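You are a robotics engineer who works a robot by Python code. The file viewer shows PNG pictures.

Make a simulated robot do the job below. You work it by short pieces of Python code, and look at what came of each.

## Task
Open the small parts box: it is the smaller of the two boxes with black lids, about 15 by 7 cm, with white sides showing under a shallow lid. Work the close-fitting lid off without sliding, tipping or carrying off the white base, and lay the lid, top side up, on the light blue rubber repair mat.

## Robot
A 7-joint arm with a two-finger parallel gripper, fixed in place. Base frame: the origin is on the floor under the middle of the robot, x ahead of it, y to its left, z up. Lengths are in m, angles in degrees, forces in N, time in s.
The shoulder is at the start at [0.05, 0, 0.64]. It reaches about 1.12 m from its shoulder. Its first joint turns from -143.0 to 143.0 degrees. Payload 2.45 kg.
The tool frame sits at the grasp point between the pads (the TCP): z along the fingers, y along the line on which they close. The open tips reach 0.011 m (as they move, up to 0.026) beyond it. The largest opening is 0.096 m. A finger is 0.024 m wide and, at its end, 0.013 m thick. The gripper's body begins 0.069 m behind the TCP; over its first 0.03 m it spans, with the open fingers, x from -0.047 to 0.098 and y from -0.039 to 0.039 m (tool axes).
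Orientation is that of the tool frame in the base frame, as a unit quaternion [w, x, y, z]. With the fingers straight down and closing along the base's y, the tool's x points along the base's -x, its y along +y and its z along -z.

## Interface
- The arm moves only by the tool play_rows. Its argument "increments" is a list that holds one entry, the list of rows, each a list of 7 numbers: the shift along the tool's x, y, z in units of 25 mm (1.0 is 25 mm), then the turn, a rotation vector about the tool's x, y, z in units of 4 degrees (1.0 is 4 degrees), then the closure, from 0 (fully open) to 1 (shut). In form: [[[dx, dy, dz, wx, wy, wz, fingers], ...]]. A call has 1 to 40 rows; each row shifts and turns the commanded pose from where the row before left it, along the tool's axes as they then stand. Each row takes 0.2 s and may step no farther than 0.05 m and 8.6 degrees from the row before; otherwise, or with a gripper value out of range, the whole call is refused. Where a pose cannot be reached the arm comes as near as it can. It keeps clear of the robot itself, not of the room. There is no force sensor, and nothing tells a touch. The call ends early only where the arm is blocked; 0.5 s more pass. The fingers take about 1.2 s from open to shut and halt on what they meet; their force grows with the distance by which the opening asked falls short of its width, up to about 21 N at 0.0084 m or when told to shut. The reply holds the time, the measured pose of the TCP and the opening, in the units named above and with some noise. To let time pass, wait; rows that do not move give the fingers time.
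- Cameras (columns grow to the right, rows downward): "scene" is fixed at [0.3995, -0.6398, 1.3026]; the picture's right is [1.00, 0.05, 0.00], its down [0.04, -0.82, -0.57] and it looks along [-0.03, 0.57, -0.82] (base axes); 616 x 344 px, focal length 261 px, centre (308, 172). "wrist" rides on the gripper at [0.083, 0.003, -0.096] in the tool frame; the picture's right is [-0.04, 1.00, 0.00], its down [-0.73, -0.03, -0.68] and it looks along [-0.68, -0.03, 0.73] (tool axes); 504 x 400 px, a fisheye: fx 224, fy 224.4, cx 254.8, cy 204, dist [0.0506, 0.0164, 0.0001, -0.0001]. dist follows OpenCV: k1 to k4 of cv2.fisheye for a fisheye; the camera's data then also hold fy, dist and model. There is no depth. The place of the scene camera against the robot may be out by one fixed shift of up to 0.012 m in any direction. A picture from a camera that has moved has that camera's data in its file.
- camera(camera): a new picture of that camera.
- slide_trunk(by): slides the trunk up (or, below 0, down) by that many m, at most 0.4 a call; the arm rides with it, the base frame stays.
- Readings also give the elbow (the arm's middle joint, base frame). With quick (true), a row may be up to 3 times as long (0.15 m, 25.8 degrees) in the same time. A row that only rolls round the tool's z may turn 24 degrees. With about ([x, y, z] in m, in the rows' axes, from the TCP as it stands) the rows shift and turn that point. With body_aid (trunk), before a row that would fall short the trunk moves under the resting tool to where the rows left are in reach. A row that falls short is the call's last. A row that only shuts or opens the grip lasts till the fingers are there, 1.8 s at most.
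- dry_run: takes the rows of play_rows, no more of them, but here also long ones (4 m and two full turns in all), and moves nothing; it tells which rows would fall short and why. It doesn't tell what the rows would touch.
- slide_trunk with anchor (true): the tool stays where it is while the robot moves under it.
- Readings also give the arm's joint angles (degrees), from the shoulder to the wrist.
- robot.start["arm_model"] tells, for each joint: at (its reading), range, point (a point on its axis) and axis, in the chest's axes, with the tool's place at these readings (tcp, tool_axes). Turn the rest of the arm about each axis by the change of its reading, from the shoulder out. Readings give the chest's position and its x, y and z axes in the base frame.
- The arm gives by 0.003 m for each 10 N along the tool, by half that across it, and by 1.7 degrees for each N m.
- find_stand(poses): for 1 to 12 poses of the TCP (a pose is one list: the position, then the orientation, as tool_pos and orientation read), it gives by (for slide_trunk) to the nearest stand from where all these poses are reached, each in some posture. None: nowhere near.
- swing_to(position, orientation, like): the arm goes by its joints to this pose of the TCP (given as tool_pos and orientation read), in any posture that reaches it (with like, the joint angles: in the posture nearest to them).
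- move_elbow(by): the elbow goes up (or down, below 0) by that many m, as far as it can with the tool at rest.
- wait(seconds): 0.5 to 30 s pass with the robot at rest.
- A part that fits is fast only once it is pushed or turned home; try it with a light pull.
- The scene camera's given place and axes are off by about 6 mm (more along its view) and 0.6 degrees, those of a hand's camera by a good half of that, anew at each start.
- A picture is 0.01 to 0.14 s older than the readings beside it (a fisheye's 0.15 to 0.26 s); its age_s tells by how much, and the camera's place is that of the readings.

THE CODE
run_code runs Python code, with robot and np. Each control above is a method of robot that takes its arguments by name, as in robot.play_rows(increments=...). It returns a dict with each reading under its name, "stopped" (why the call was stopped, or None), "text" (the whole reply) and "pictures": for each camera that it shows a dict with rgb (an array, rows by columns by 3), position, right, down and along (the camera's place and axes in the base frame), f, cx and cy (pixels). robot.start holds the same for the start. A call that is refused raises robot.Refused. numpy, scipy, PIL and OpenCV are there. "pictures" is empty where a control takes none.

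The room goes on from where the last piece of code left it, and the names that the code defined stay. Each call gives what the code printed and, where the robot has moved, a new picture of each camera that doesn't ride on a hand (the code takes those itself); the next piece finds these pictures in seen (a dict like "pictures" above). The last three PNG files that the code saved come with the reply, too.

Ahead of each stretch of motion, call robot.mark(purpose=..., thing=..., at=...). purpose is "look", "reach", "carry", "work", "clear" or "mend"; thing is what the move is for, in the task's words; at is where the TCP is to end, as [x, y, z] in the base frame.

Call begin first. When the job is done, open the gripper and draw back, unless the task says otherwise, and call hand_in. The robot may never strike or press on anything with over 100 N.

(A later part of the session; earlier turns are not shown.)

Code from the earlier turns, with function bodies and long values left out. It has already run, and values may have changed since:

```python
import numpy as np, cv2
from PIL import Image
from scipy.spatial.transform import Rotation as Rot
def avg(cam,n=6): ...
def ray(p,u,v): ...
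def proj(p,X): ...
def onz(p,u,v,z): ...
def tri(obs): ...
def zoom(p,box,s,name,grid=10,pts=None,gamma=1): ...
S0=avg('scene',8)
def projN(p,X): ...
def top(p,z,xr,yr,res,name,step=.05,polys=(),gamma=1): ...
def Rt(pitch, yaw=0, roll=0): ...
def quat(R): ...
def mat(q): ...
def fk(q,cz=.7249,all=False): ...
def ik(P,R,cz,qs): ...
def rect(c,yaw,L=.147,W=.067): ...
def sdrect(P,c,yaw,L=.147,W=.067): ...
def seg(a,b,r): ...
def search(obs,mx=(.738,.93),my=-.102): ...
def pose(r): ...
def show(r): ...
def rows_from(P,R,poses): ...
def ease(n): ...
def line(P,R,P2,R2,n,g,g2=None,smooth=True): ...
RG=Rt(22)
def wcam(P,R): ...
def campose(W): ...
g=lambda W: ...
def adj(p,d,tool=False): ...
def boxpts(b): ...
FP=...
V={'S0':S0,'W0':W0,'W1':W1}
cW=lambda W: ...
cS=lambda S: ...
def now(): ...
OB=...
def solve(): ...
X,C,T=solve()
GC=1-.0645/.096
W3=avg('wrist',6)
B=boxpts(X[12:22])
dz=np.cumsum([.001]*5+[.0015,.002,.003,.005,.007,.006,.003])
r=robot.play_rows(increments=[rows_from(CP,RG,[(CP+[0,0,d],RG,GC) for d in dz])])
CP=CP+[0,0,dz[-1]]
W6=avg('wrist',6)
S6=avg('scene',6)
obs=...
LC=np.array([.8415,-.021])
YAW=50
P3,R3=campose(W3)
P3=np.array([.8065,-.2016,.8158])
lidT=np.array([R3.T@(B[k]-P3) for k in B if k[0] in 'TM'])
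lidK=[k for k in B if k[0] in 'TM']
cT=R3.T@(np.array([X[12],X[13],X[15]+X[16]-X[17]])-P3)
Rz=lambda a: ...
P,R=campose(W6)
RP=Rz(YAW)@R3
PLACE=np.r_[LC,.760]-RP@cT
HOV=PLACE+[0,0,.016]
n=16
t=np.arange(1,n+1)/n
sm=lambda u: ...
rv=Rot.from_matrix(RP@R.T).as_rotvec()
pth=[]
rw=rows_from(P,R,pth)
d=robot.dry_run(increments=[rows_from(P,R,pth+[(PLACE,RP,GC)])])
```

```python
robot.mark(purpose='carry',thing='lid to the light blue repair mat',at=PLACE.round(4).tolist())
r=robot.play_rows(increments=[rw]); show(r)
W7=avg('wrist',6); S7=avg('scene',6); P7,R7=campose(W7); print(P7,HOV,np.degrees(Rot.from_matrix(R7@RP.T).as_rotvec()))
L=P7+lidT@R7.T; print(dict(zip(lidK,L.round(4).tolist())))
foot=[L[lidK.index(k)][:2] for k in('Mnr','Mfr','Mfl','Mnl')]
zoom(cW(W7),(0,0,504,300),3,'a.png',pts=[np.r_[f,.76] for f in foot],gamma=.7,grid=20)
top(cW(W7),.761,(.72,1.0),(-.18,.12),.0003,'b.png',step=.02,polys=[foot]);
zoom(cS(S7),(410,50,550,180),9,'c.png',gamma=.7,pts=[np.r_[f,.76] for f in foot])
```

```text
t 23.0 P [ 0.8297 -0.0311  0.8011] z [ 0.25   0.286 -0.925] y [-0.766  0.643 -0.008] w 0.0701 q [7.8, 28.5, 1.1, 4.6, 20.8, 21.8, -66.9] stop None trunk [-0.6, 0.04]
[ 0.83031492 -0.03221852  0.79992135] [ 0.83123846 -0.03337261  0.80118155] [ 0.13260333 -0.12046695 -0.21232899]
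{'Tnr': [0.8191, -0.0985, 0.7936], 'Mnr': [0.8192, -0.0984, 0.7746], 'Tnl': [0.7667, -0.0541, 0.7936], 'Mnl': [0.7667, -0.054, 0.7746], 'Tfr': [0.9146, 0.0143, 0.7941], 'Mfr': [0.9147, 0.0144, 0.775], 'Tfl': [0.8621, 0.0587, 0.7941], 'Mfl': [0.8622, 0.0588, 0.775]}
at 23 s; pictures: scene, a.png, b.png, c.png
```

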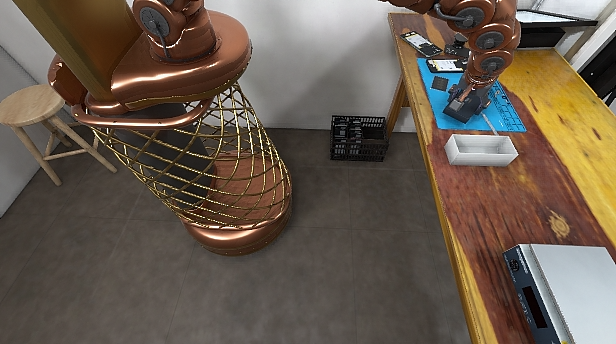

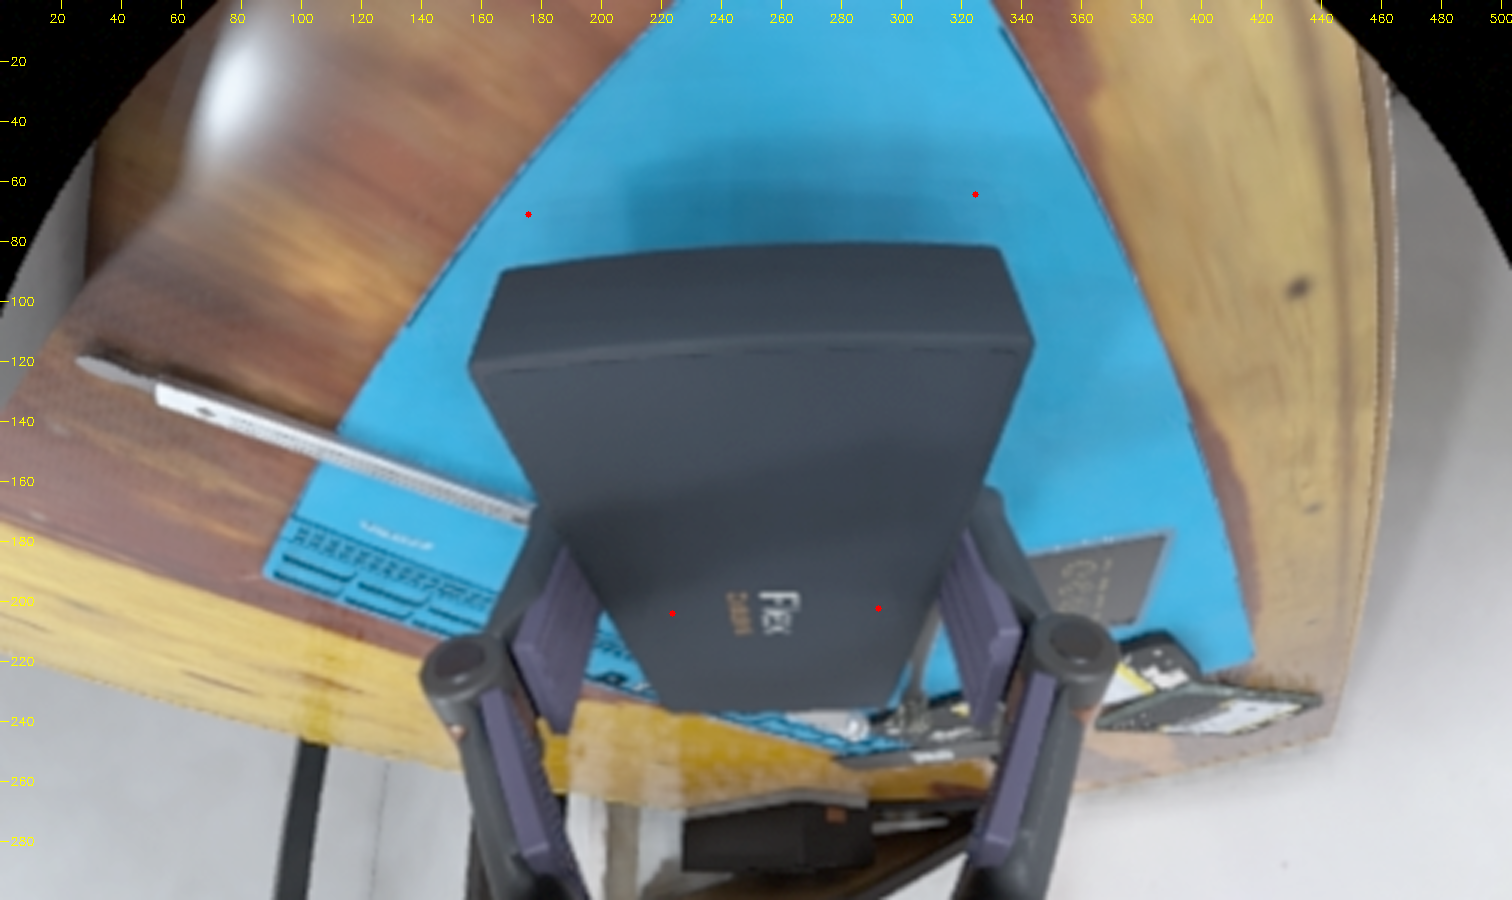

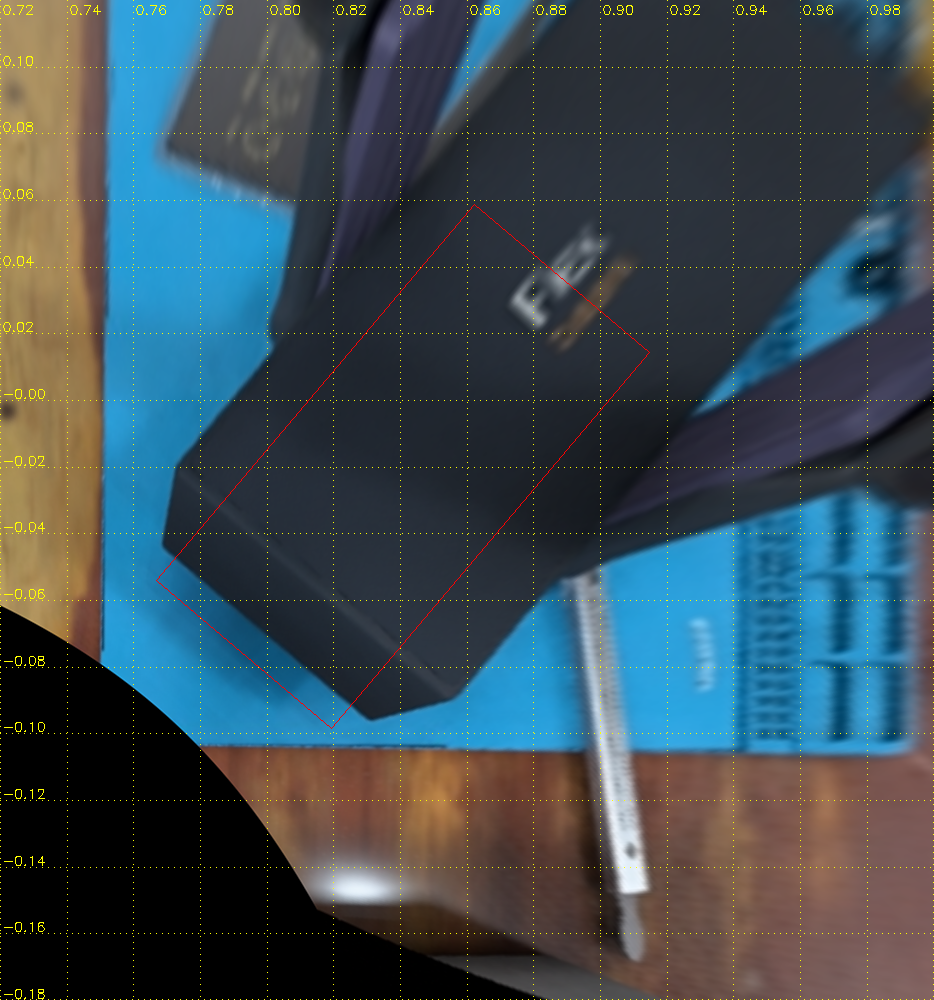

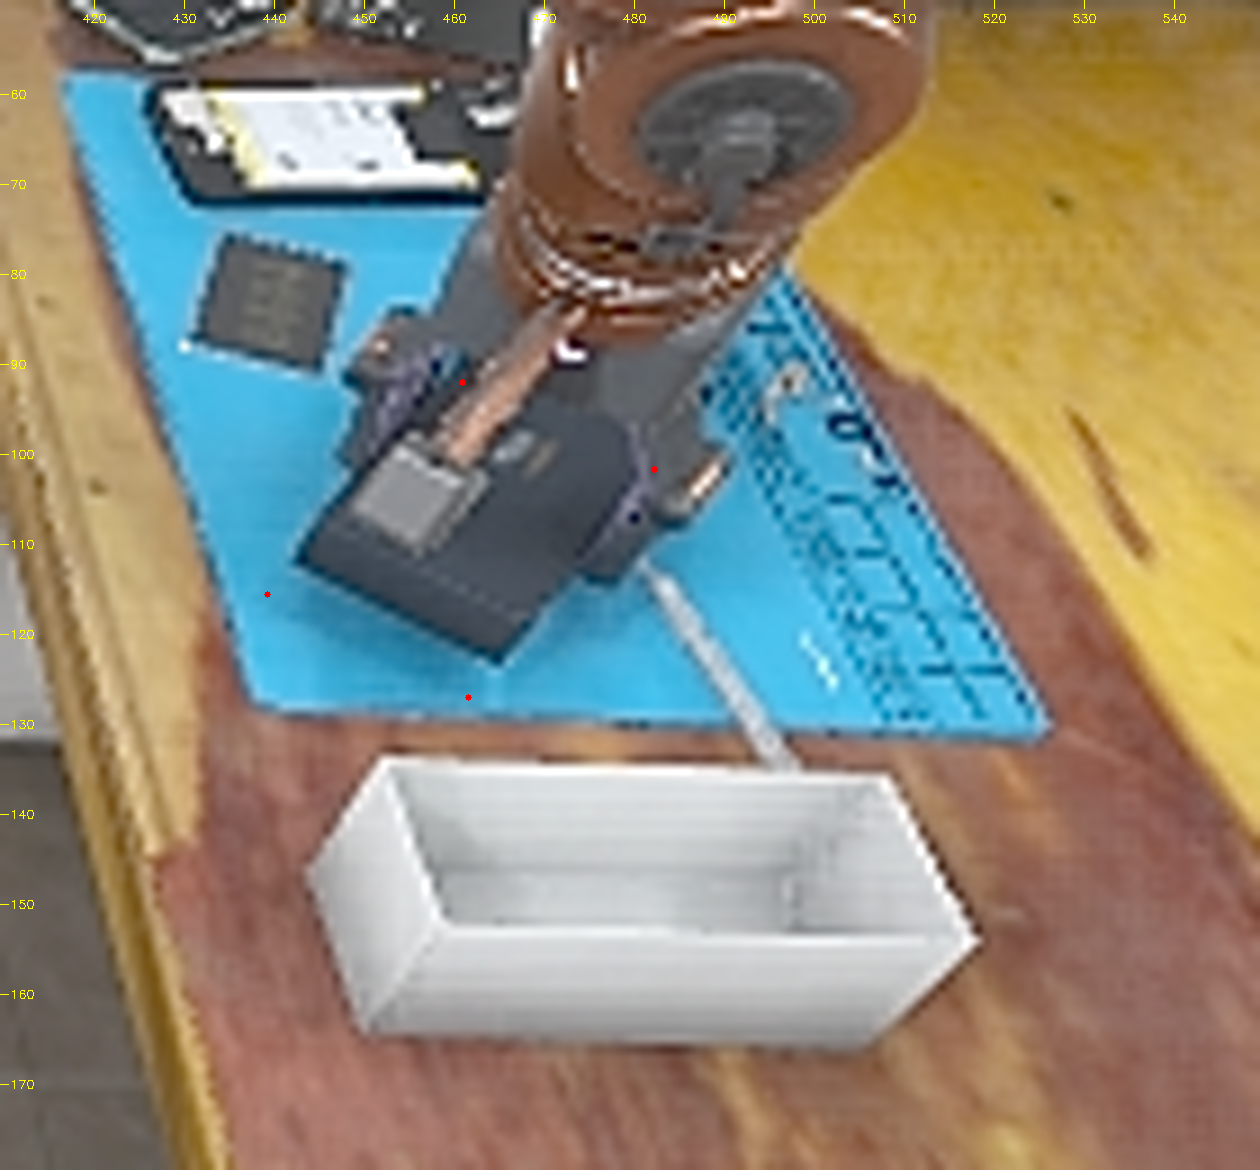

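```python
zoom(W7,(330,70,460,250),7,'a.png',gamma=.8)
zoom(W7,(20,110,190,215),8,'b.png',gamma=.8)
zoom(W6,(320,90,504,200),8,'c.png',gamma=.8)
```

```text
at 23 s; pictures: a.png, b.png, c.png
```

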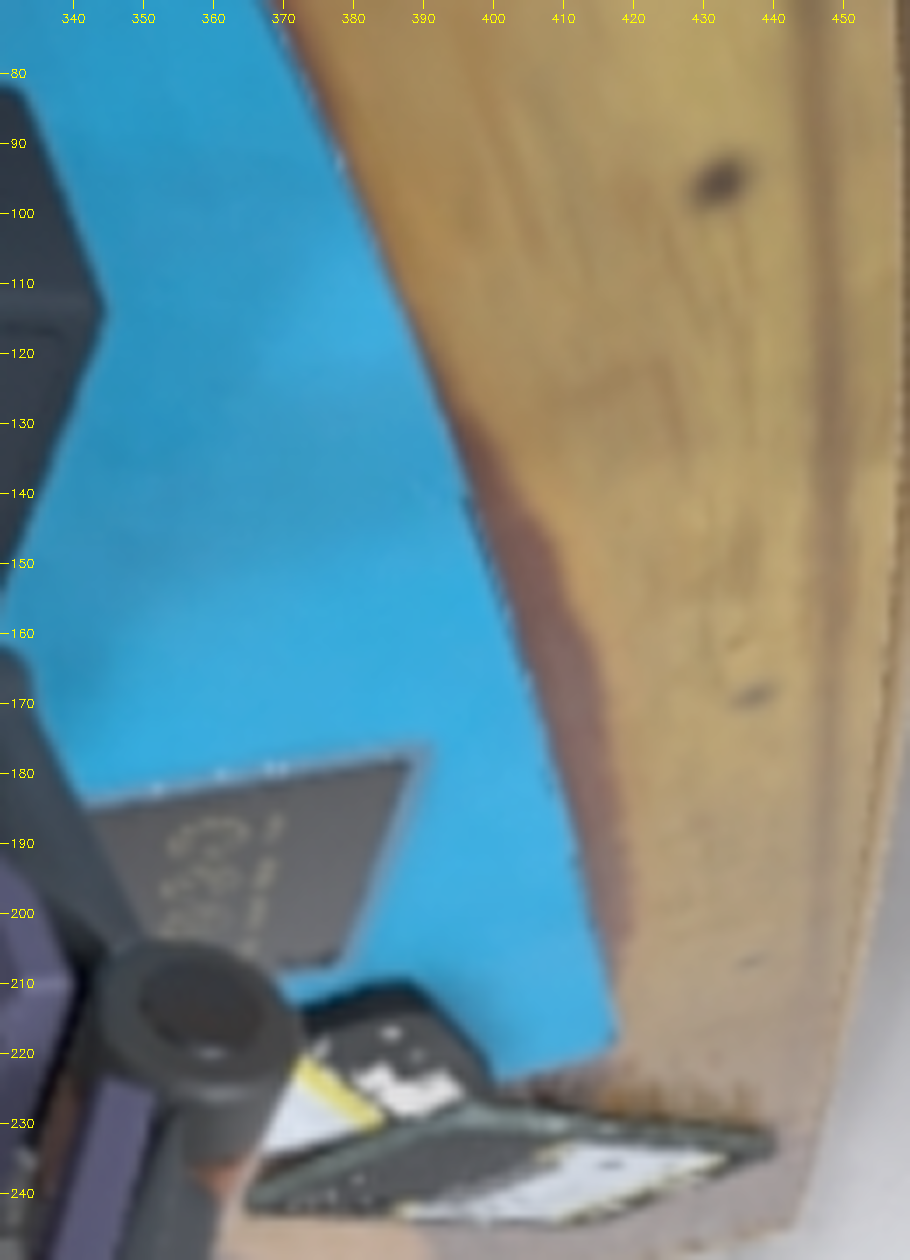

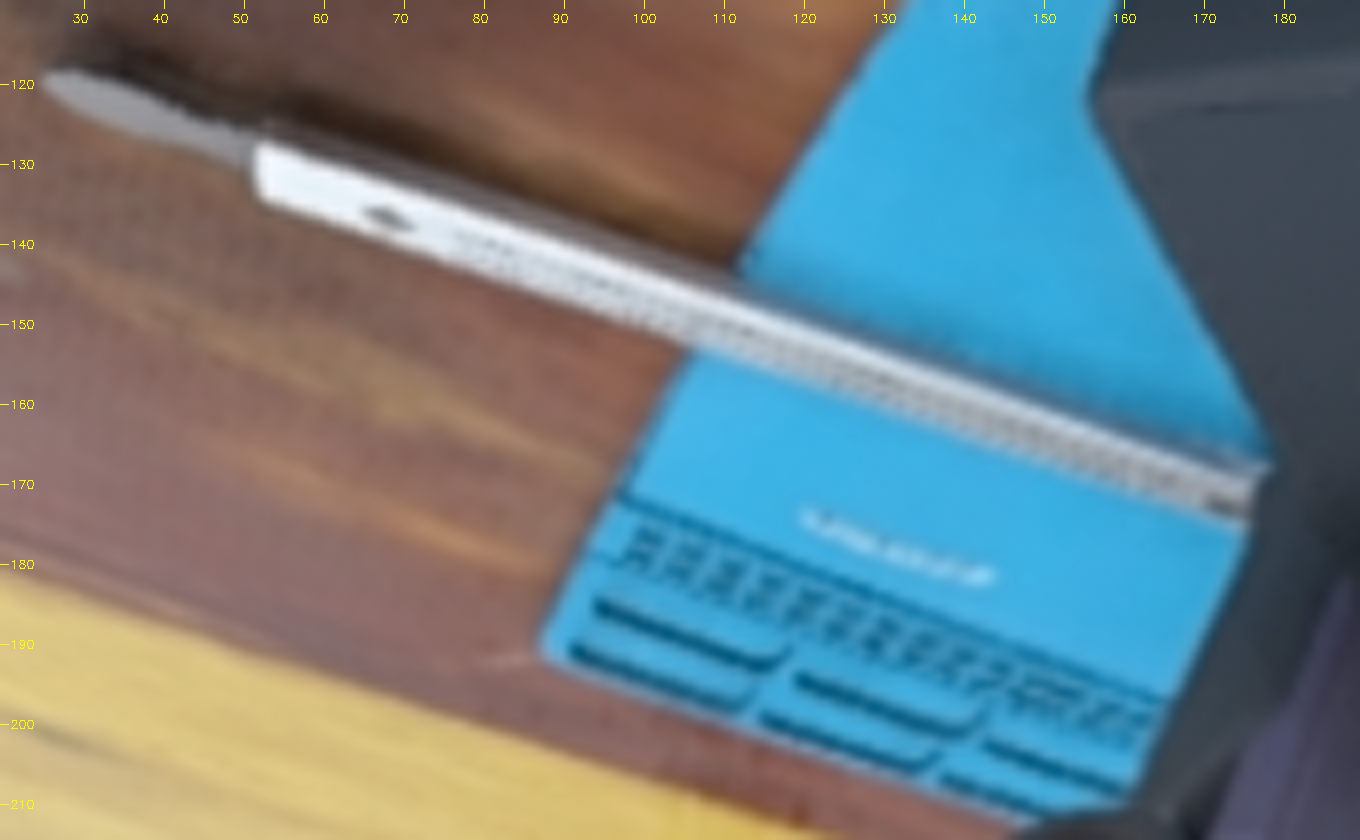

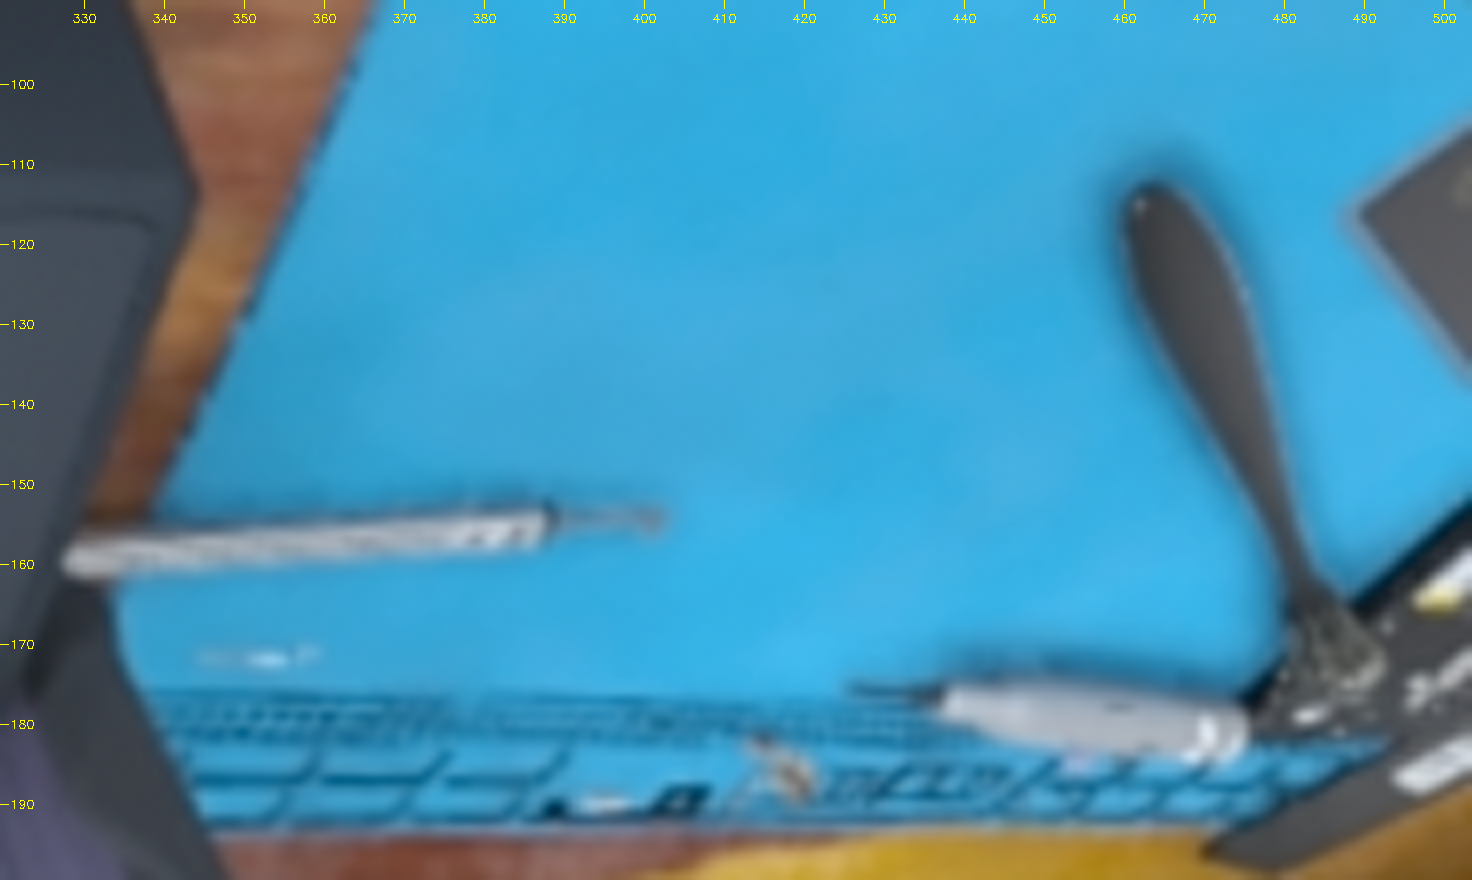

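```python
V['W3']=W3;V['W6']=W6;V['W7']=W7
OB+=[('W3','Bnr',191.7,55.7),('W3','Bnl',309.7,50),('W3','Mnr',167.3,89.3),('W3','Mnl',332.7,81.7),('W3','Tnr',155.3,121),('W3','Tnl',344.5,112.7),('W3','Tfr',222.5,237.3),('W3','Tfl',295.5,235.7),('W6','Bnr',203,23.7),('W6','Bnl',296.3,19)]
FP['chip1'].append(('W7',391,176.3));FP['chip4'].append(('W7',379,208));FP['matfr'].append(('W7',86.3,191));FP['knot'].append(('W7',432.3,95.7))
FP['chip2'].append(('W6',487.3,116));FP['scal'].append(('W6',402.5,154.4));FP['brush'].append(('W6',461.7,113));FP['matnr'].append(('W6',392,30.3))
FP['knot2']=[('S0',414.5,83.2),('W7',437,169)]
FP['scalend']=[('W1',288.5,159.7),('W2',302,183),('W7',51.7,131)]
FP['ridge']=[('W1',311.5,171.8),('W7',96.7,171.3)]
FP['matnl']=[('S0',416.2,57.5),('W7',418,218.5)]
X,C,T=solve()
B=boxpts(X[12:22]); P3,R3=T['W3']; lidT=np.array([R3.T@(B[k]-P3) for k in lidK])
P7,R7=T['W7']; L=P7+lidT@R7.T; print(dict(zip(lidK,L.round(4).tolist())))
foot=[L[lidK.index(k)][:2] for k in('Mnr','Mfr','Mfl','Mnl')]
for k in C:
    if k[0]=='W': C[k]['rgb']=V[k]['rgb']
ims=[]
for k in('W1','W6','S0'):
    top(C[k],.763,(.79,.92),(-.06,.08),.00025,'t.png',step=.02,polys=[foot]); ims.append(np.array(Image.open('t.png')))
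Image.fromarray(np.hstack(ims)).save('a.png')
import os; os.remove('t.png')
```

```text
('S0', 'Tfr') [-0.1  1.1]; ('W1', 'Tnl') [-1.  -0.3]; ('W2', 'Bnr') [-0.2 -1.3]; ('W2', 'Tfl') [0.6 1.1]; ('W3', 'Bnr') [-1.   0.2]; ('W6', 'Bnr') [ 1.2 -0.1]; ('W6', 'Bnl') [0.9 0.2]; ('S0', 'chip1') [-0.9  0.3]; ('W0', 'chip1') [-1.4 -0.5]; ('W1', 'matnr') [1.2 1.2]; ('W2', 'matnr') [ 1.8 -0.5]; ('W6', 'matnr') [-2.8 -0.4]; ('S', (-0.012, -0.056, 0.011)) [-1.3  0.3]; ('S', (0.012, -0.0514, 0.0148)) [ 1.  -1.3]; ('S', (-0.012, -0.0514, 0.0148)) [-1.1 -1. ]; 
scene [ 0.0038 -0.0098 -0.0025] [-0.24 -0.12 -0.19] wrist [ 0.0006 -0.0007  0.0026] [-0.09 -0.12  0.18]
box [ 0.8219 -0.2015  0.0026  0.7582  0.0523  0.0192  0.1478  0.0688  0.1416
  0.0611] 
sd [0.001  0.0004 0.0029 0.0012 0.0009 0.0003 0.001  0.0005 0.0014 0.0005]
chip1 [0.7669 0.0763 0.7604]
chip2 [0.8142 0.0623 0.7579]
chip3 [0.8393 0.1272 0.7599]
chip4 [0.7948 0.1442 0.7606]
brush [0.8129 0.0114 0.7641]
matnr [ 0.752  -0.1023  0.7558]
matfr [ 0.9995 -0.1068  0.7595]
knot [7.211e-01 3.000e-04 7.578e-01]
scal [ 0.8929 -0.0211  0.7612]
knot2 [0.723  0.1022 0.7563]
scalend [ 0.9136 -0.1487  0.7602]
ridge [ 0.9617 -0.105   0.7518]
matnl [0.7548 0.2499 0.7571]
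W0 [ 0.3108 -0.3731  0.9724] [ 0.3107 -0.373   0.9724]
W1 [ 0.7656 -0.1952  0.897 ] [ 0.7654 -0.1956  0.8969]
W2 [ 0.8003 -0.2009  0.8356] [ 0.8014 -0.2007  0.8347]
W3 [ 0.8071 -0.2016  0.8153] [ 0.8071 -0.2018  0.8155]
W6 [ 0.8071 -0.2015  0.8613] [ 0.8066 -0.2016  0.8625]
W7 [ 0.8306 -0.0325  0.8003] [ 0.8303 -0.0322  0.7999]
{'Tnr': [0.8188, -0.0998, 0.7952], 'Mnr': [0.8188, -0.0997, 0.7761], 'Tnl': [0.7662, -0.0555, 0.7953], 'Mnl': [0.7662, -0.0555, 0.7761], 'Tfr': [0.9139, 0.0133, 0.7957], 'Mfr': [0.914, 0.0134, 0.7766], 'Tfl': [0.8613, 0.0576, 0.7957], 'Mfl': [0.8613, 0.0576, 0.7766]}
at 23 s; pictures: a.png
```

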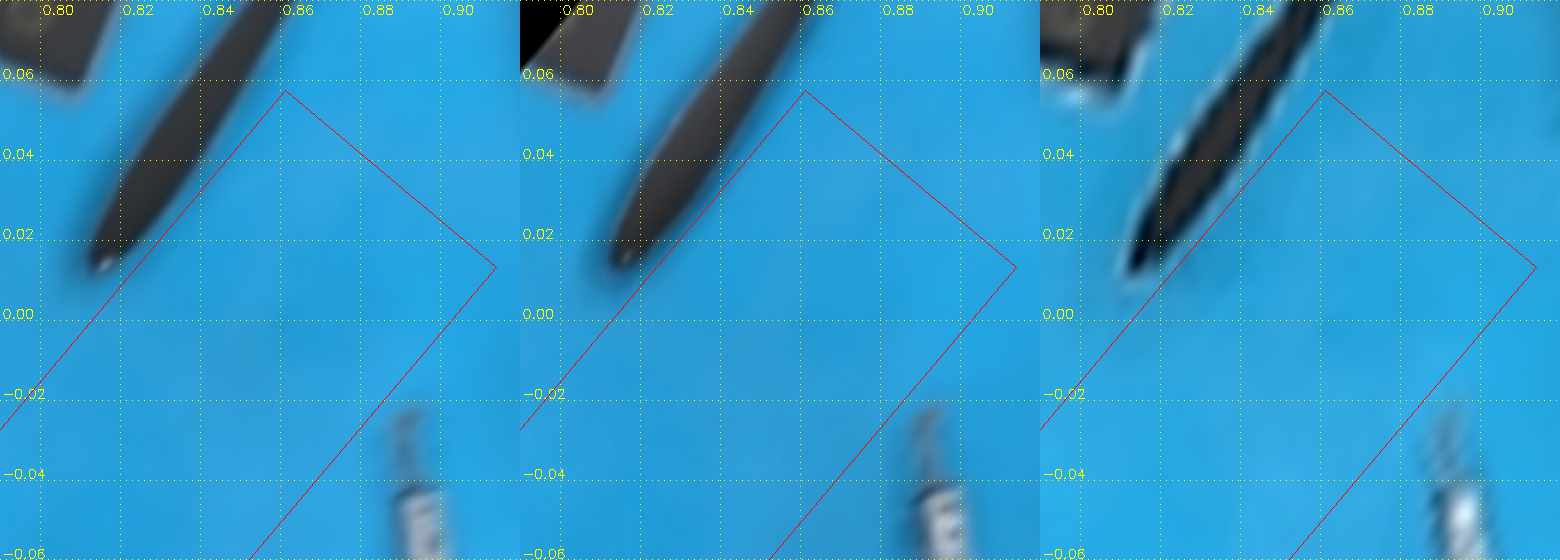

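```python
D=P7+np.array([.0005,-.0002,-.0175])
robot.mark(purpose='carry',thing='lid to the light blue repair mat',at=D.round(4).tolist())
fr=[.12,.32,.55,.73,.86,.95,1.]
r=robot.play_rows(increments=[rows_from(P7,R7,[(P7+(D-P7)*f,R7,GC) for f in fr])]); show(r)
W8=avg('wrist',6); S8=avg('scene',6); P8,R8=campose(W8); print(P8,D)
zoom(W8,(0,0,504,300),3,'a.png',gamma=.7,grid=20)
zoom(S8,(410,50,550,180),9,'b.png',gamma=.7)
print(cv2.phaseCorrelate(g(W7)[185:225,230:280],g(W8)[185:225,230:280]),cv2.phaseCorrelate(g(W7)[100:130,200:300],g(W8)[100:130,200:300]))
```

```text
t 24.5 P [ 0.8307 -0.0333  0.7855] z [ 0.249  0.289 -0.925] y [-0.765  0.644 -0.004] w 0.0701 q [7.9, 29.4, 1.1, 3.8, 21.0, 22.0, -66.8] stop None trunk [-0.6, 0.04]
[ 0.83215431 -0.03374045  0.78592164] [ 0.83110747 -0.03270081  0.78279282]
((-0.05555189673838967, 0.035390898657723824), 0.9729449830055237) ((0.052521771478879486, 0.061889654410576256), 0.9419490456581116)
at 25 s; pictures: scene, a.png, b.png
```

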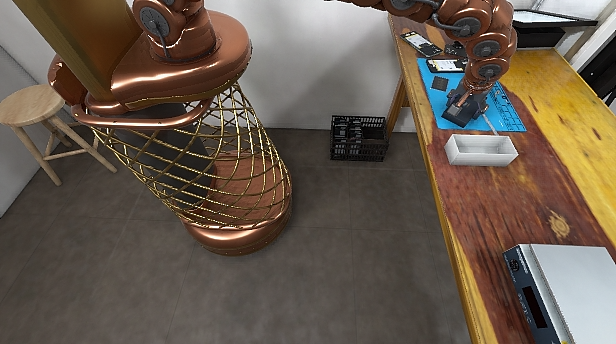

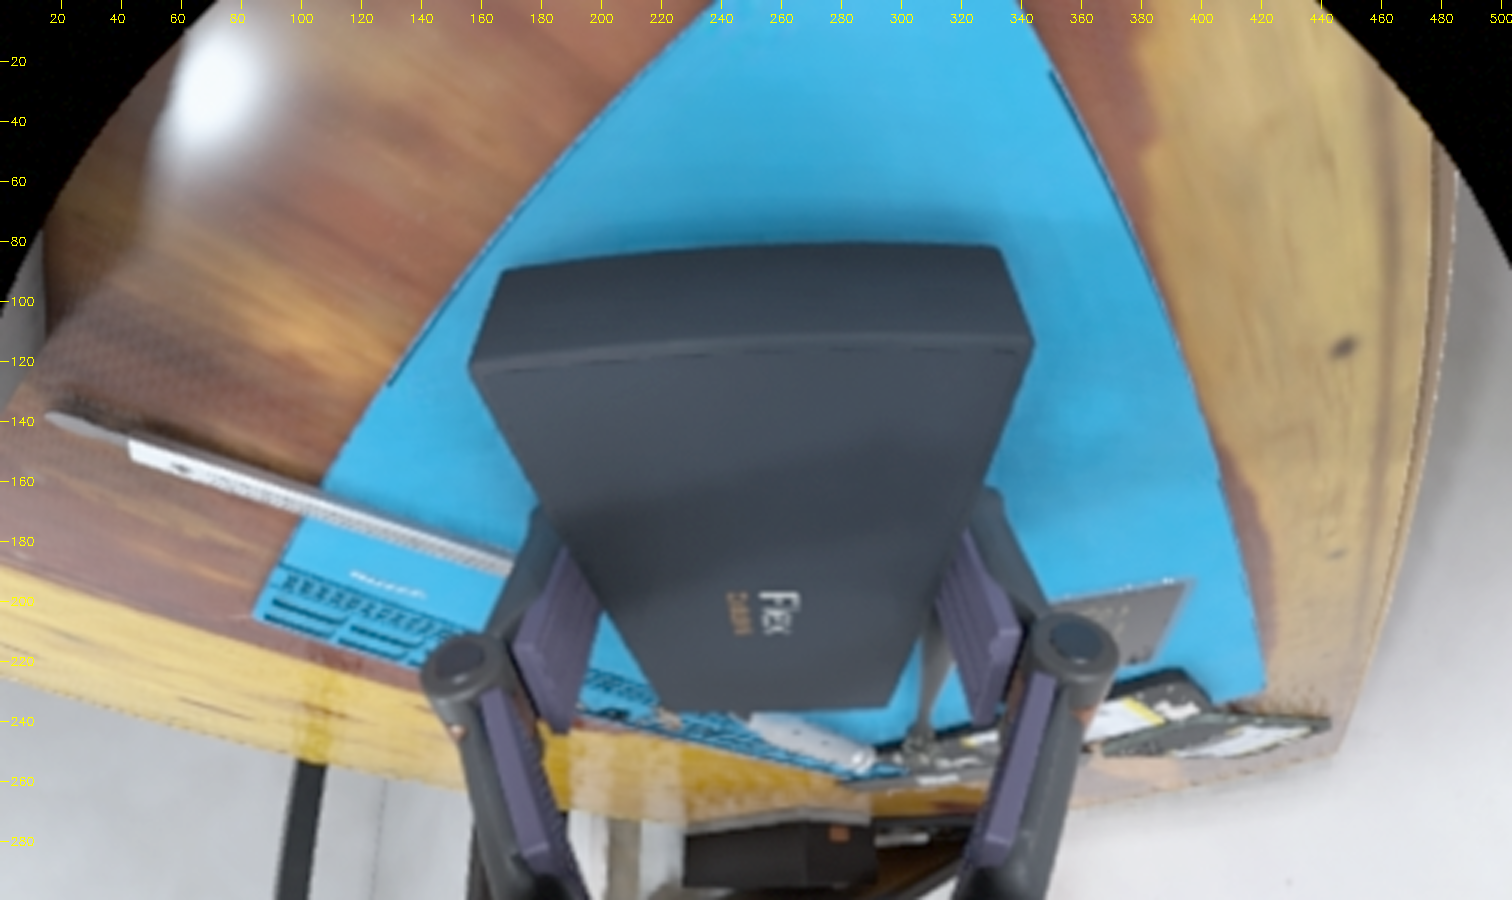

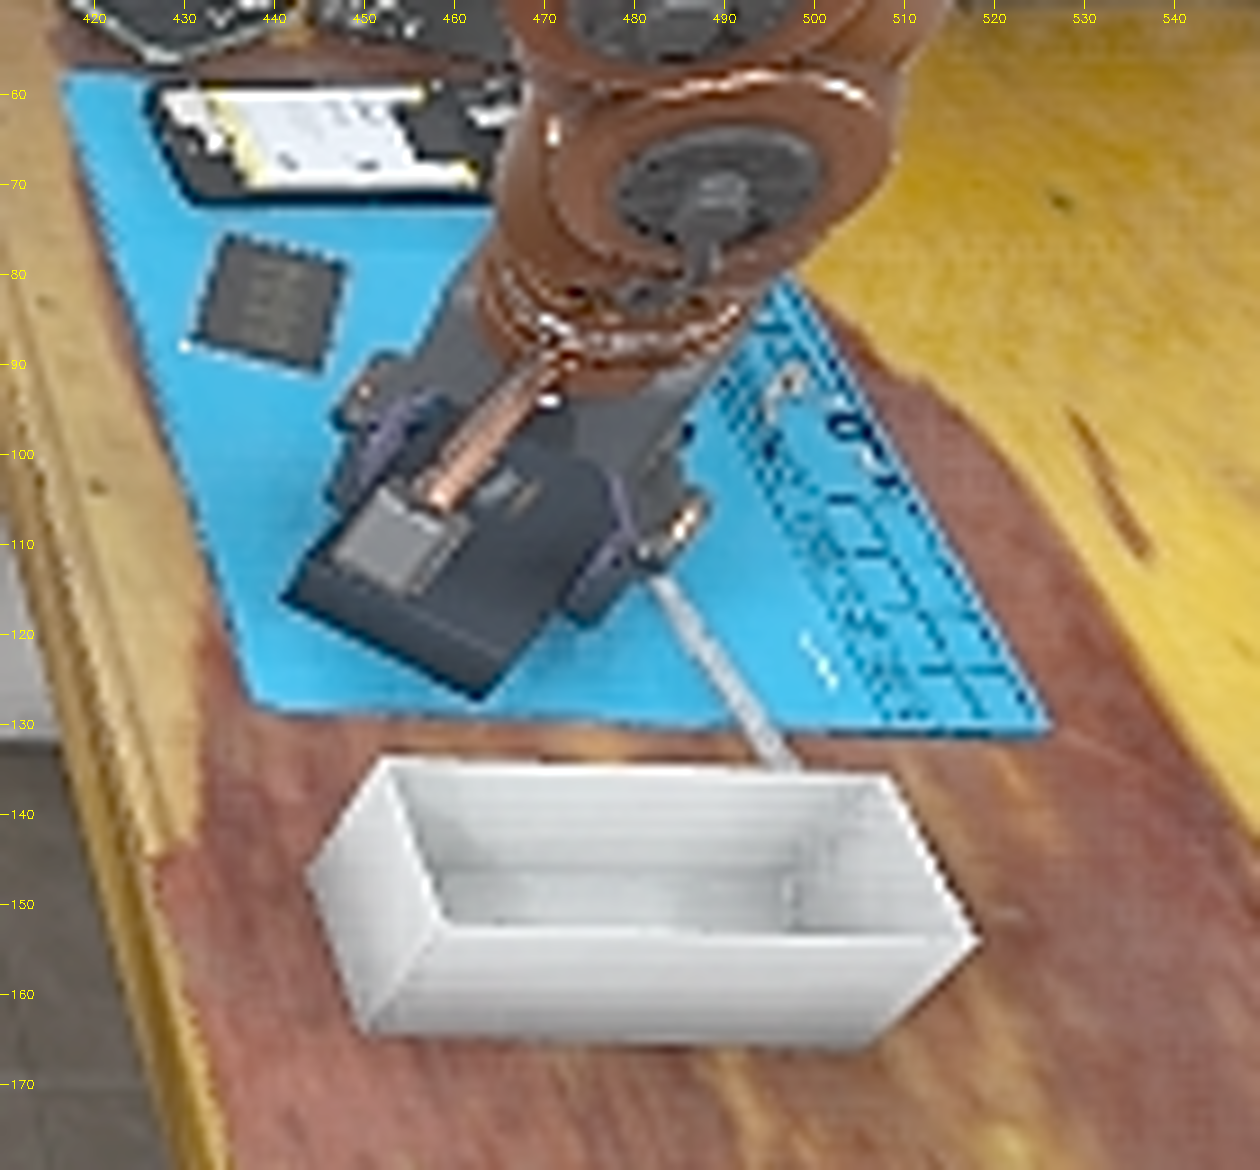

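```python
r=robot.play_rows(increments=[rows_from(P8,R8,[(P8+[0,0,-.001],R8,GC),(P8+[0,0,-.002],R8,GC)])]); show(r)
W9=avg('wrist',6); P9,R9=campose(W9); print(P9)
for nm,(a,b,c,d) in dict(logo=(185,225,230,280),lidnear=(70,130,160,220),knot=(95,135,425,470),scal=(125,175,10,90)).items():
    print(nm,np.round(cv2.phaseCorrelate(g(W8)[a:b,c:d],g(W9)[a:b,c:d])[0],2))
zoom(W9,(0,0,504,300),3,'a.png',gamma=.7,grid=20)
```

```text
t 25.1 P [ 0.8307 -0.0333  0.7853] z [ 0.249  0.289 -0.925] y [-0.765  0.644 -0.004] w 0.0701 q [7.9, 29.5, 1.1, 3.7, 21.0, 22.2, -66.7] stop None trunk [-0.6, 0.04]
[ 0.83224663 -0.03381482  0.78566241]
logo [-0.01 -0.04]
lidnear [0.06 0.03]
knot [ 0.2  -0.16]
scal [-0.41  1.37]
at 25 s; pictures: scene, a.png
```

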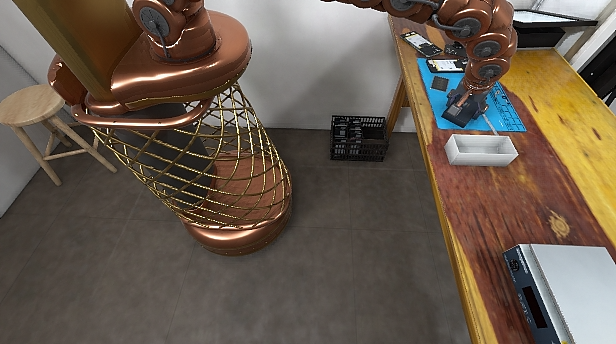

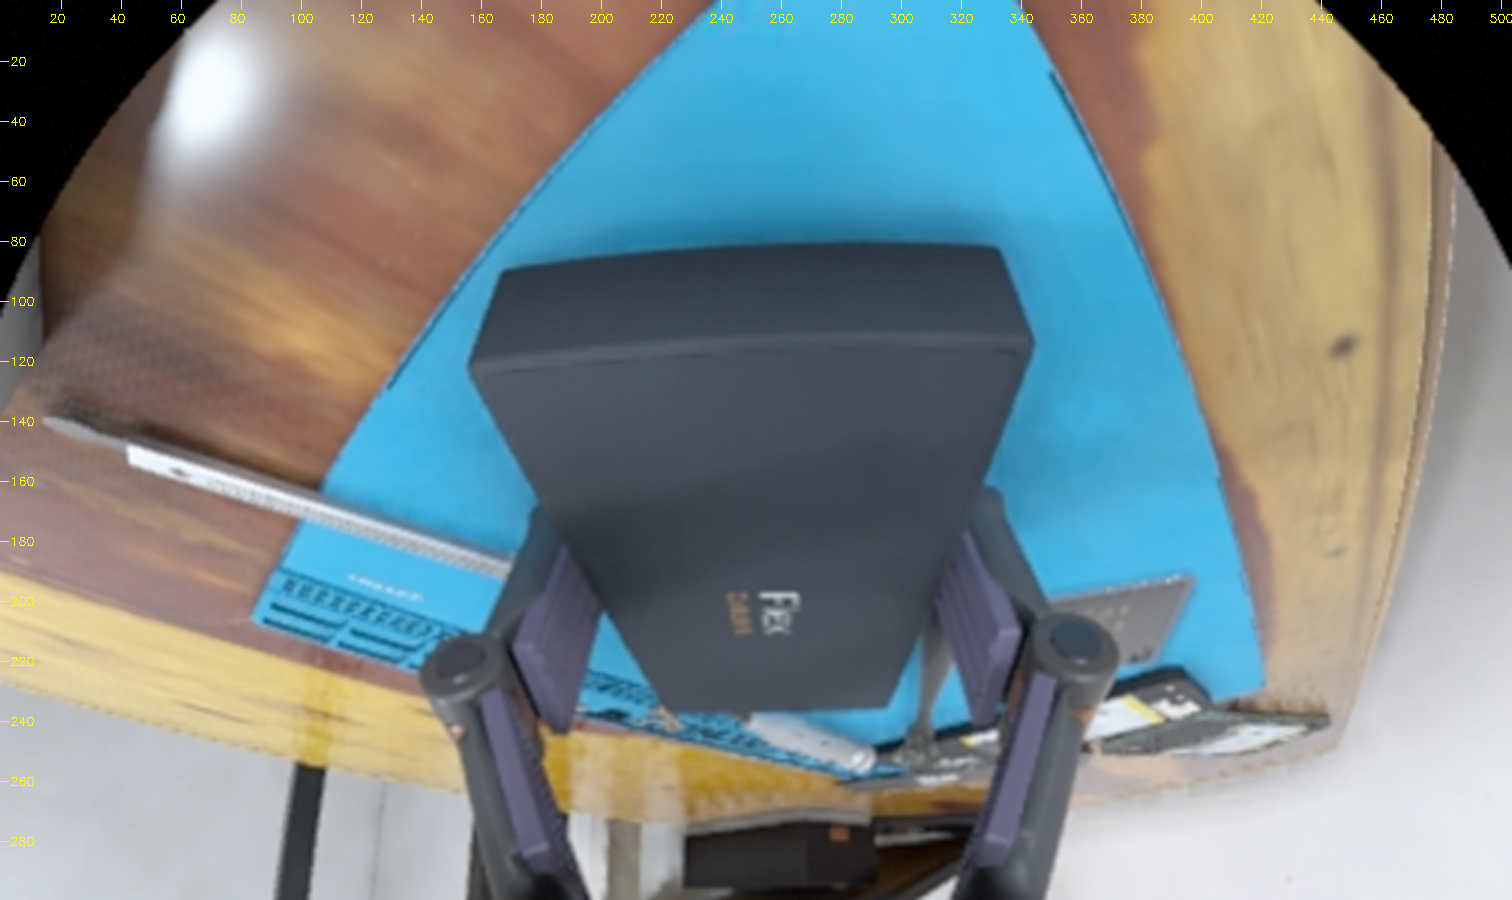

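```python
P,R=P9,R9
END=P+np.array([-.06,-.05,.14])
robot.mark(purpose='clear',thing='lid on the light blue repair mat',at=END.round(4).tolist())
up=lambda z:P+[0,0,z]
pth=[(up(.002),R,GC),(up(.003),R,.22),(up(.003),R,.15),(up(.004),R,.15),(up(.010),R,.15),(up(.022),R,.15),(up(.040),R,.12)]
for a,z,gg in((.1,.063,.06),(.32,.088,0),(.6,.112,0),(.86,.131,0),(1,.14,0)):
    pth.append((P+np.array([-.06*a,-.05*a,z]),R,gg))
rw=rows_from(P,R,pth); d=robot.dry_run(increments=[rw])['text']; print(d)
if 'every row' in d:
    r=robot.play_rows(increments=[rw]); show(r)
    W10=avg('wrist',6); S10=avg('scene',6)
    zoom(W10,(0,0,504,300),3,'a.png',gamma=.8,grid=20)
    zoom(S10,(400,30,550,180),8,'b.png',gamma=.8)
    Image.fromarray(np.hstack([cv2.resize(s_['rgb'][20:190,390:550],None,fx=5,fy=5,interpolation=cv2.INTER_CUBIC) for s_ in(S0,S10)])).save('c.png')
```

```text
every row is in reach
t 28.4 P [ 0.7691 -0.0833  0.9218] z [ 0.251  0.292 -0.923] y [-0.765  0.644 -0.004] w 0.0959 q [10.9, 21.0, 2.7, 10.9, 19.9, 21.6, -73.0] stop None trunk [-0.6, 0.04]
at 28 s; pictures: scene, a.png, b.png, c.png
```

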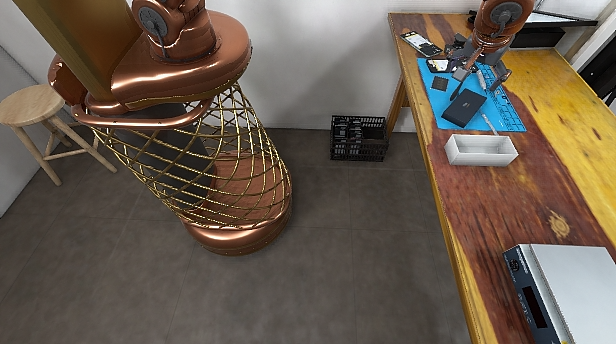

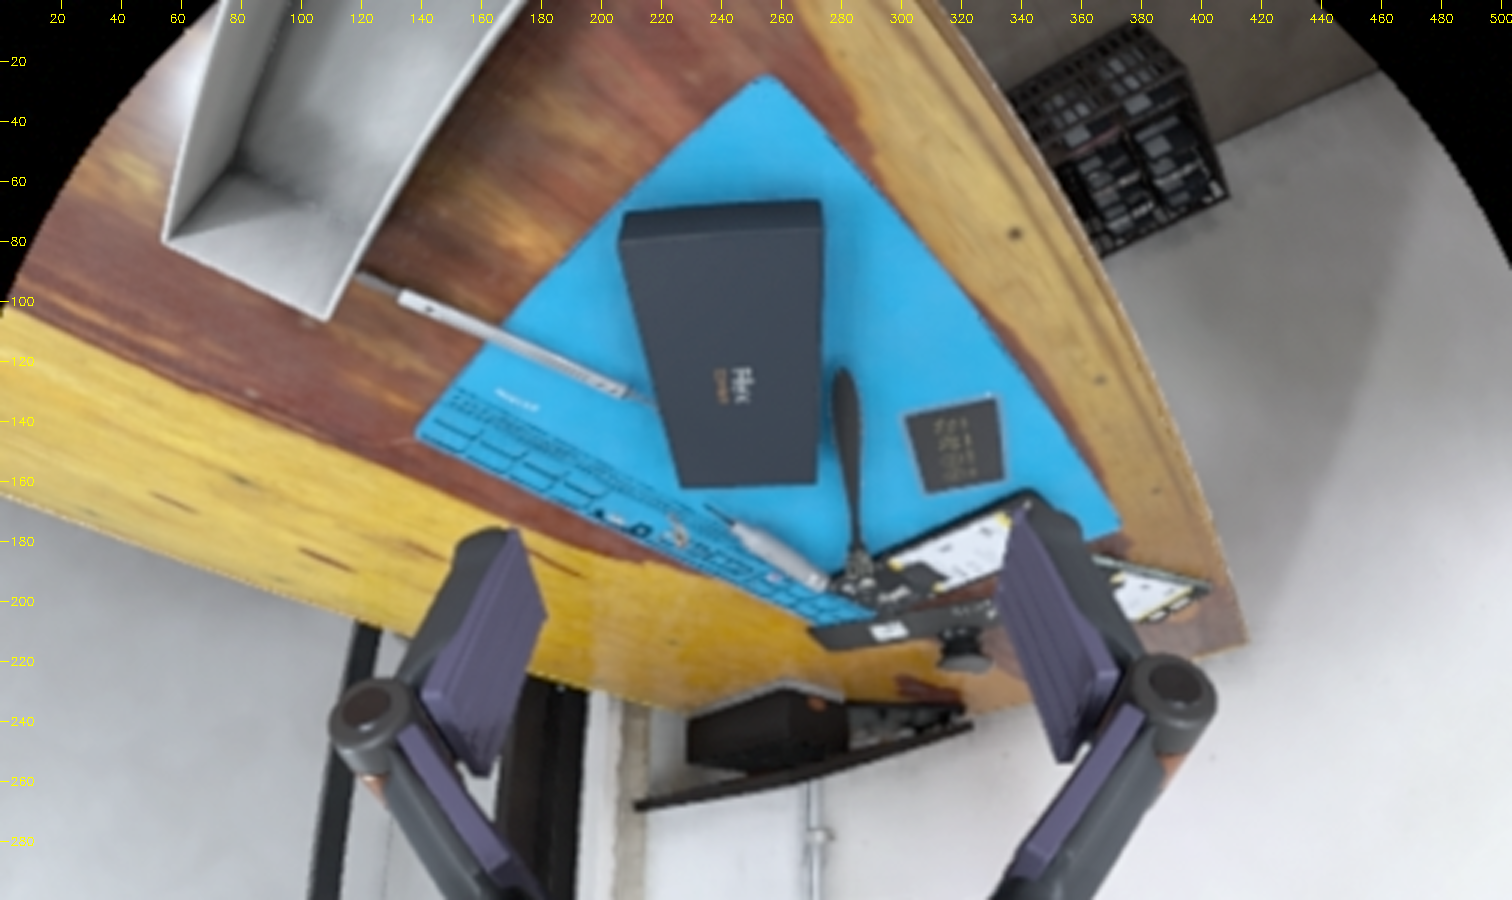

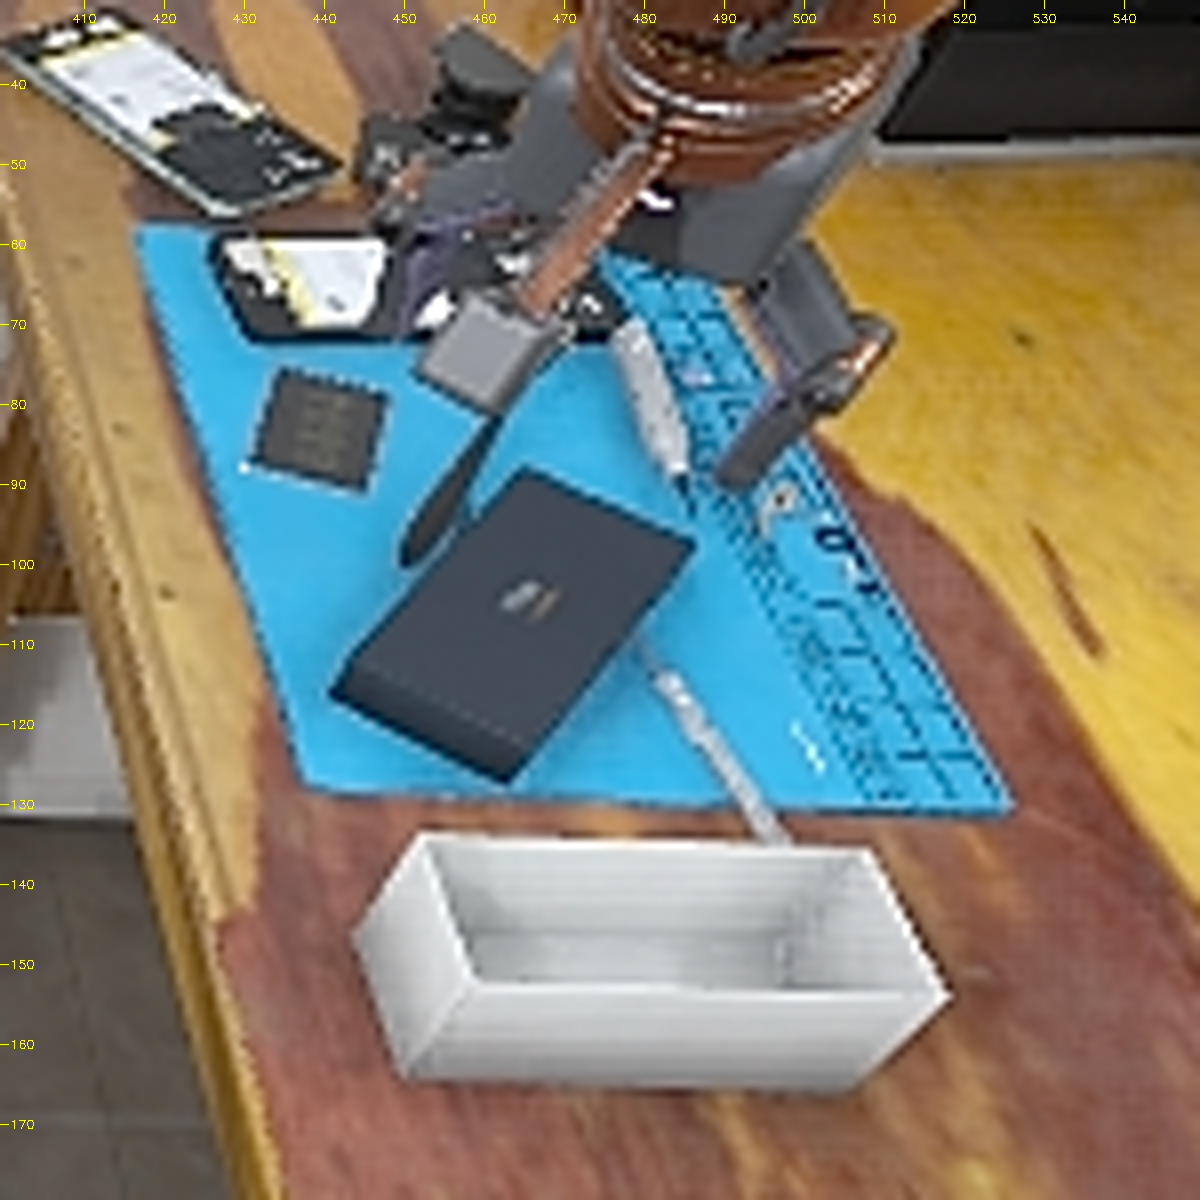

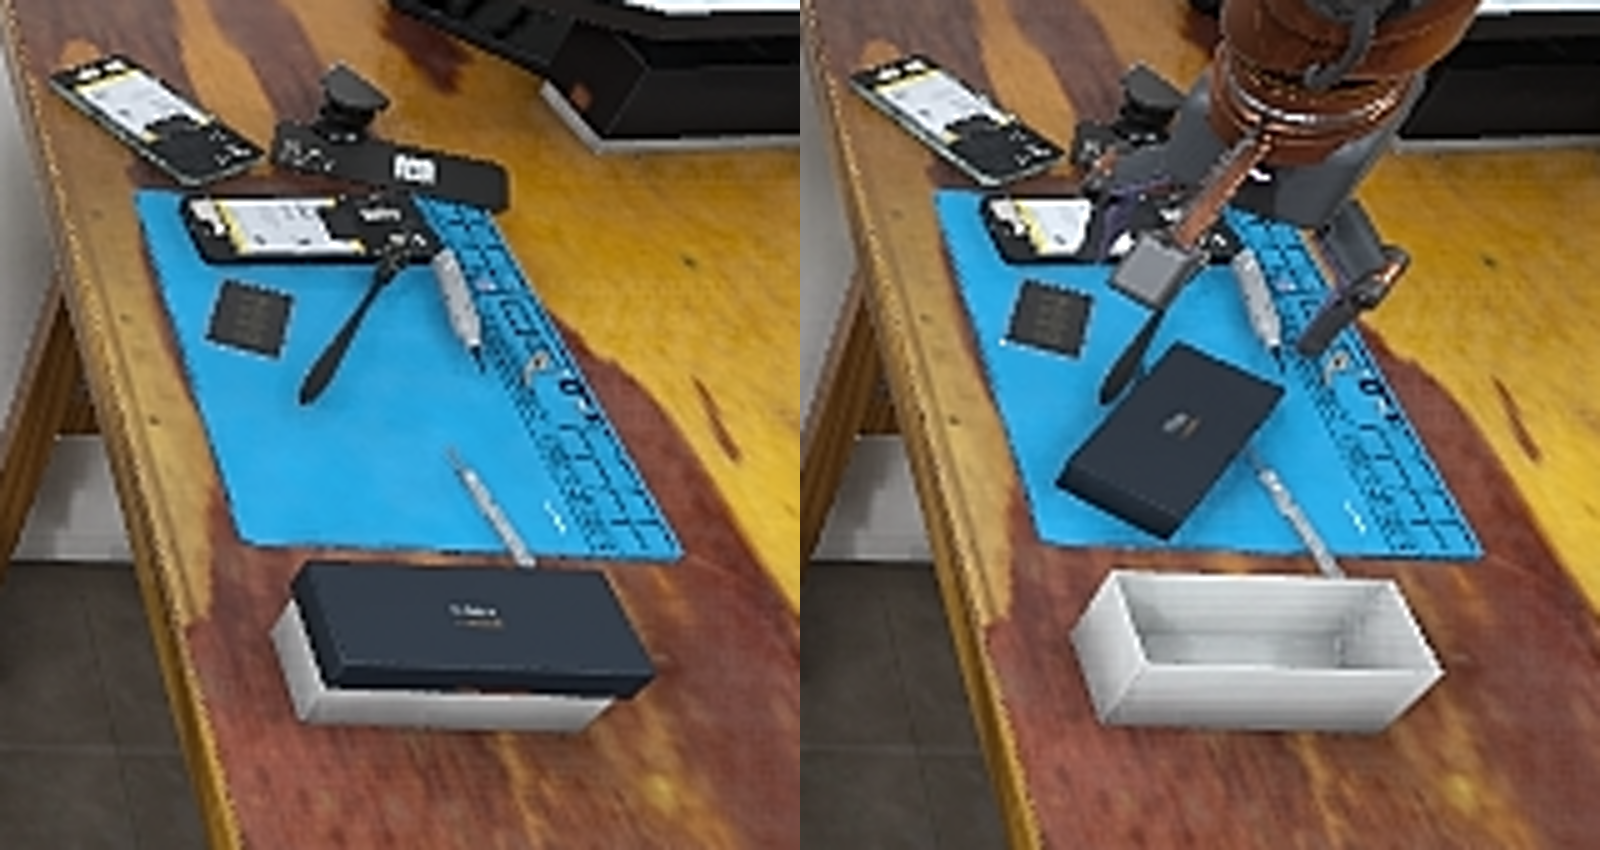

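Request:
hand_in()

```text
Handed in.
```

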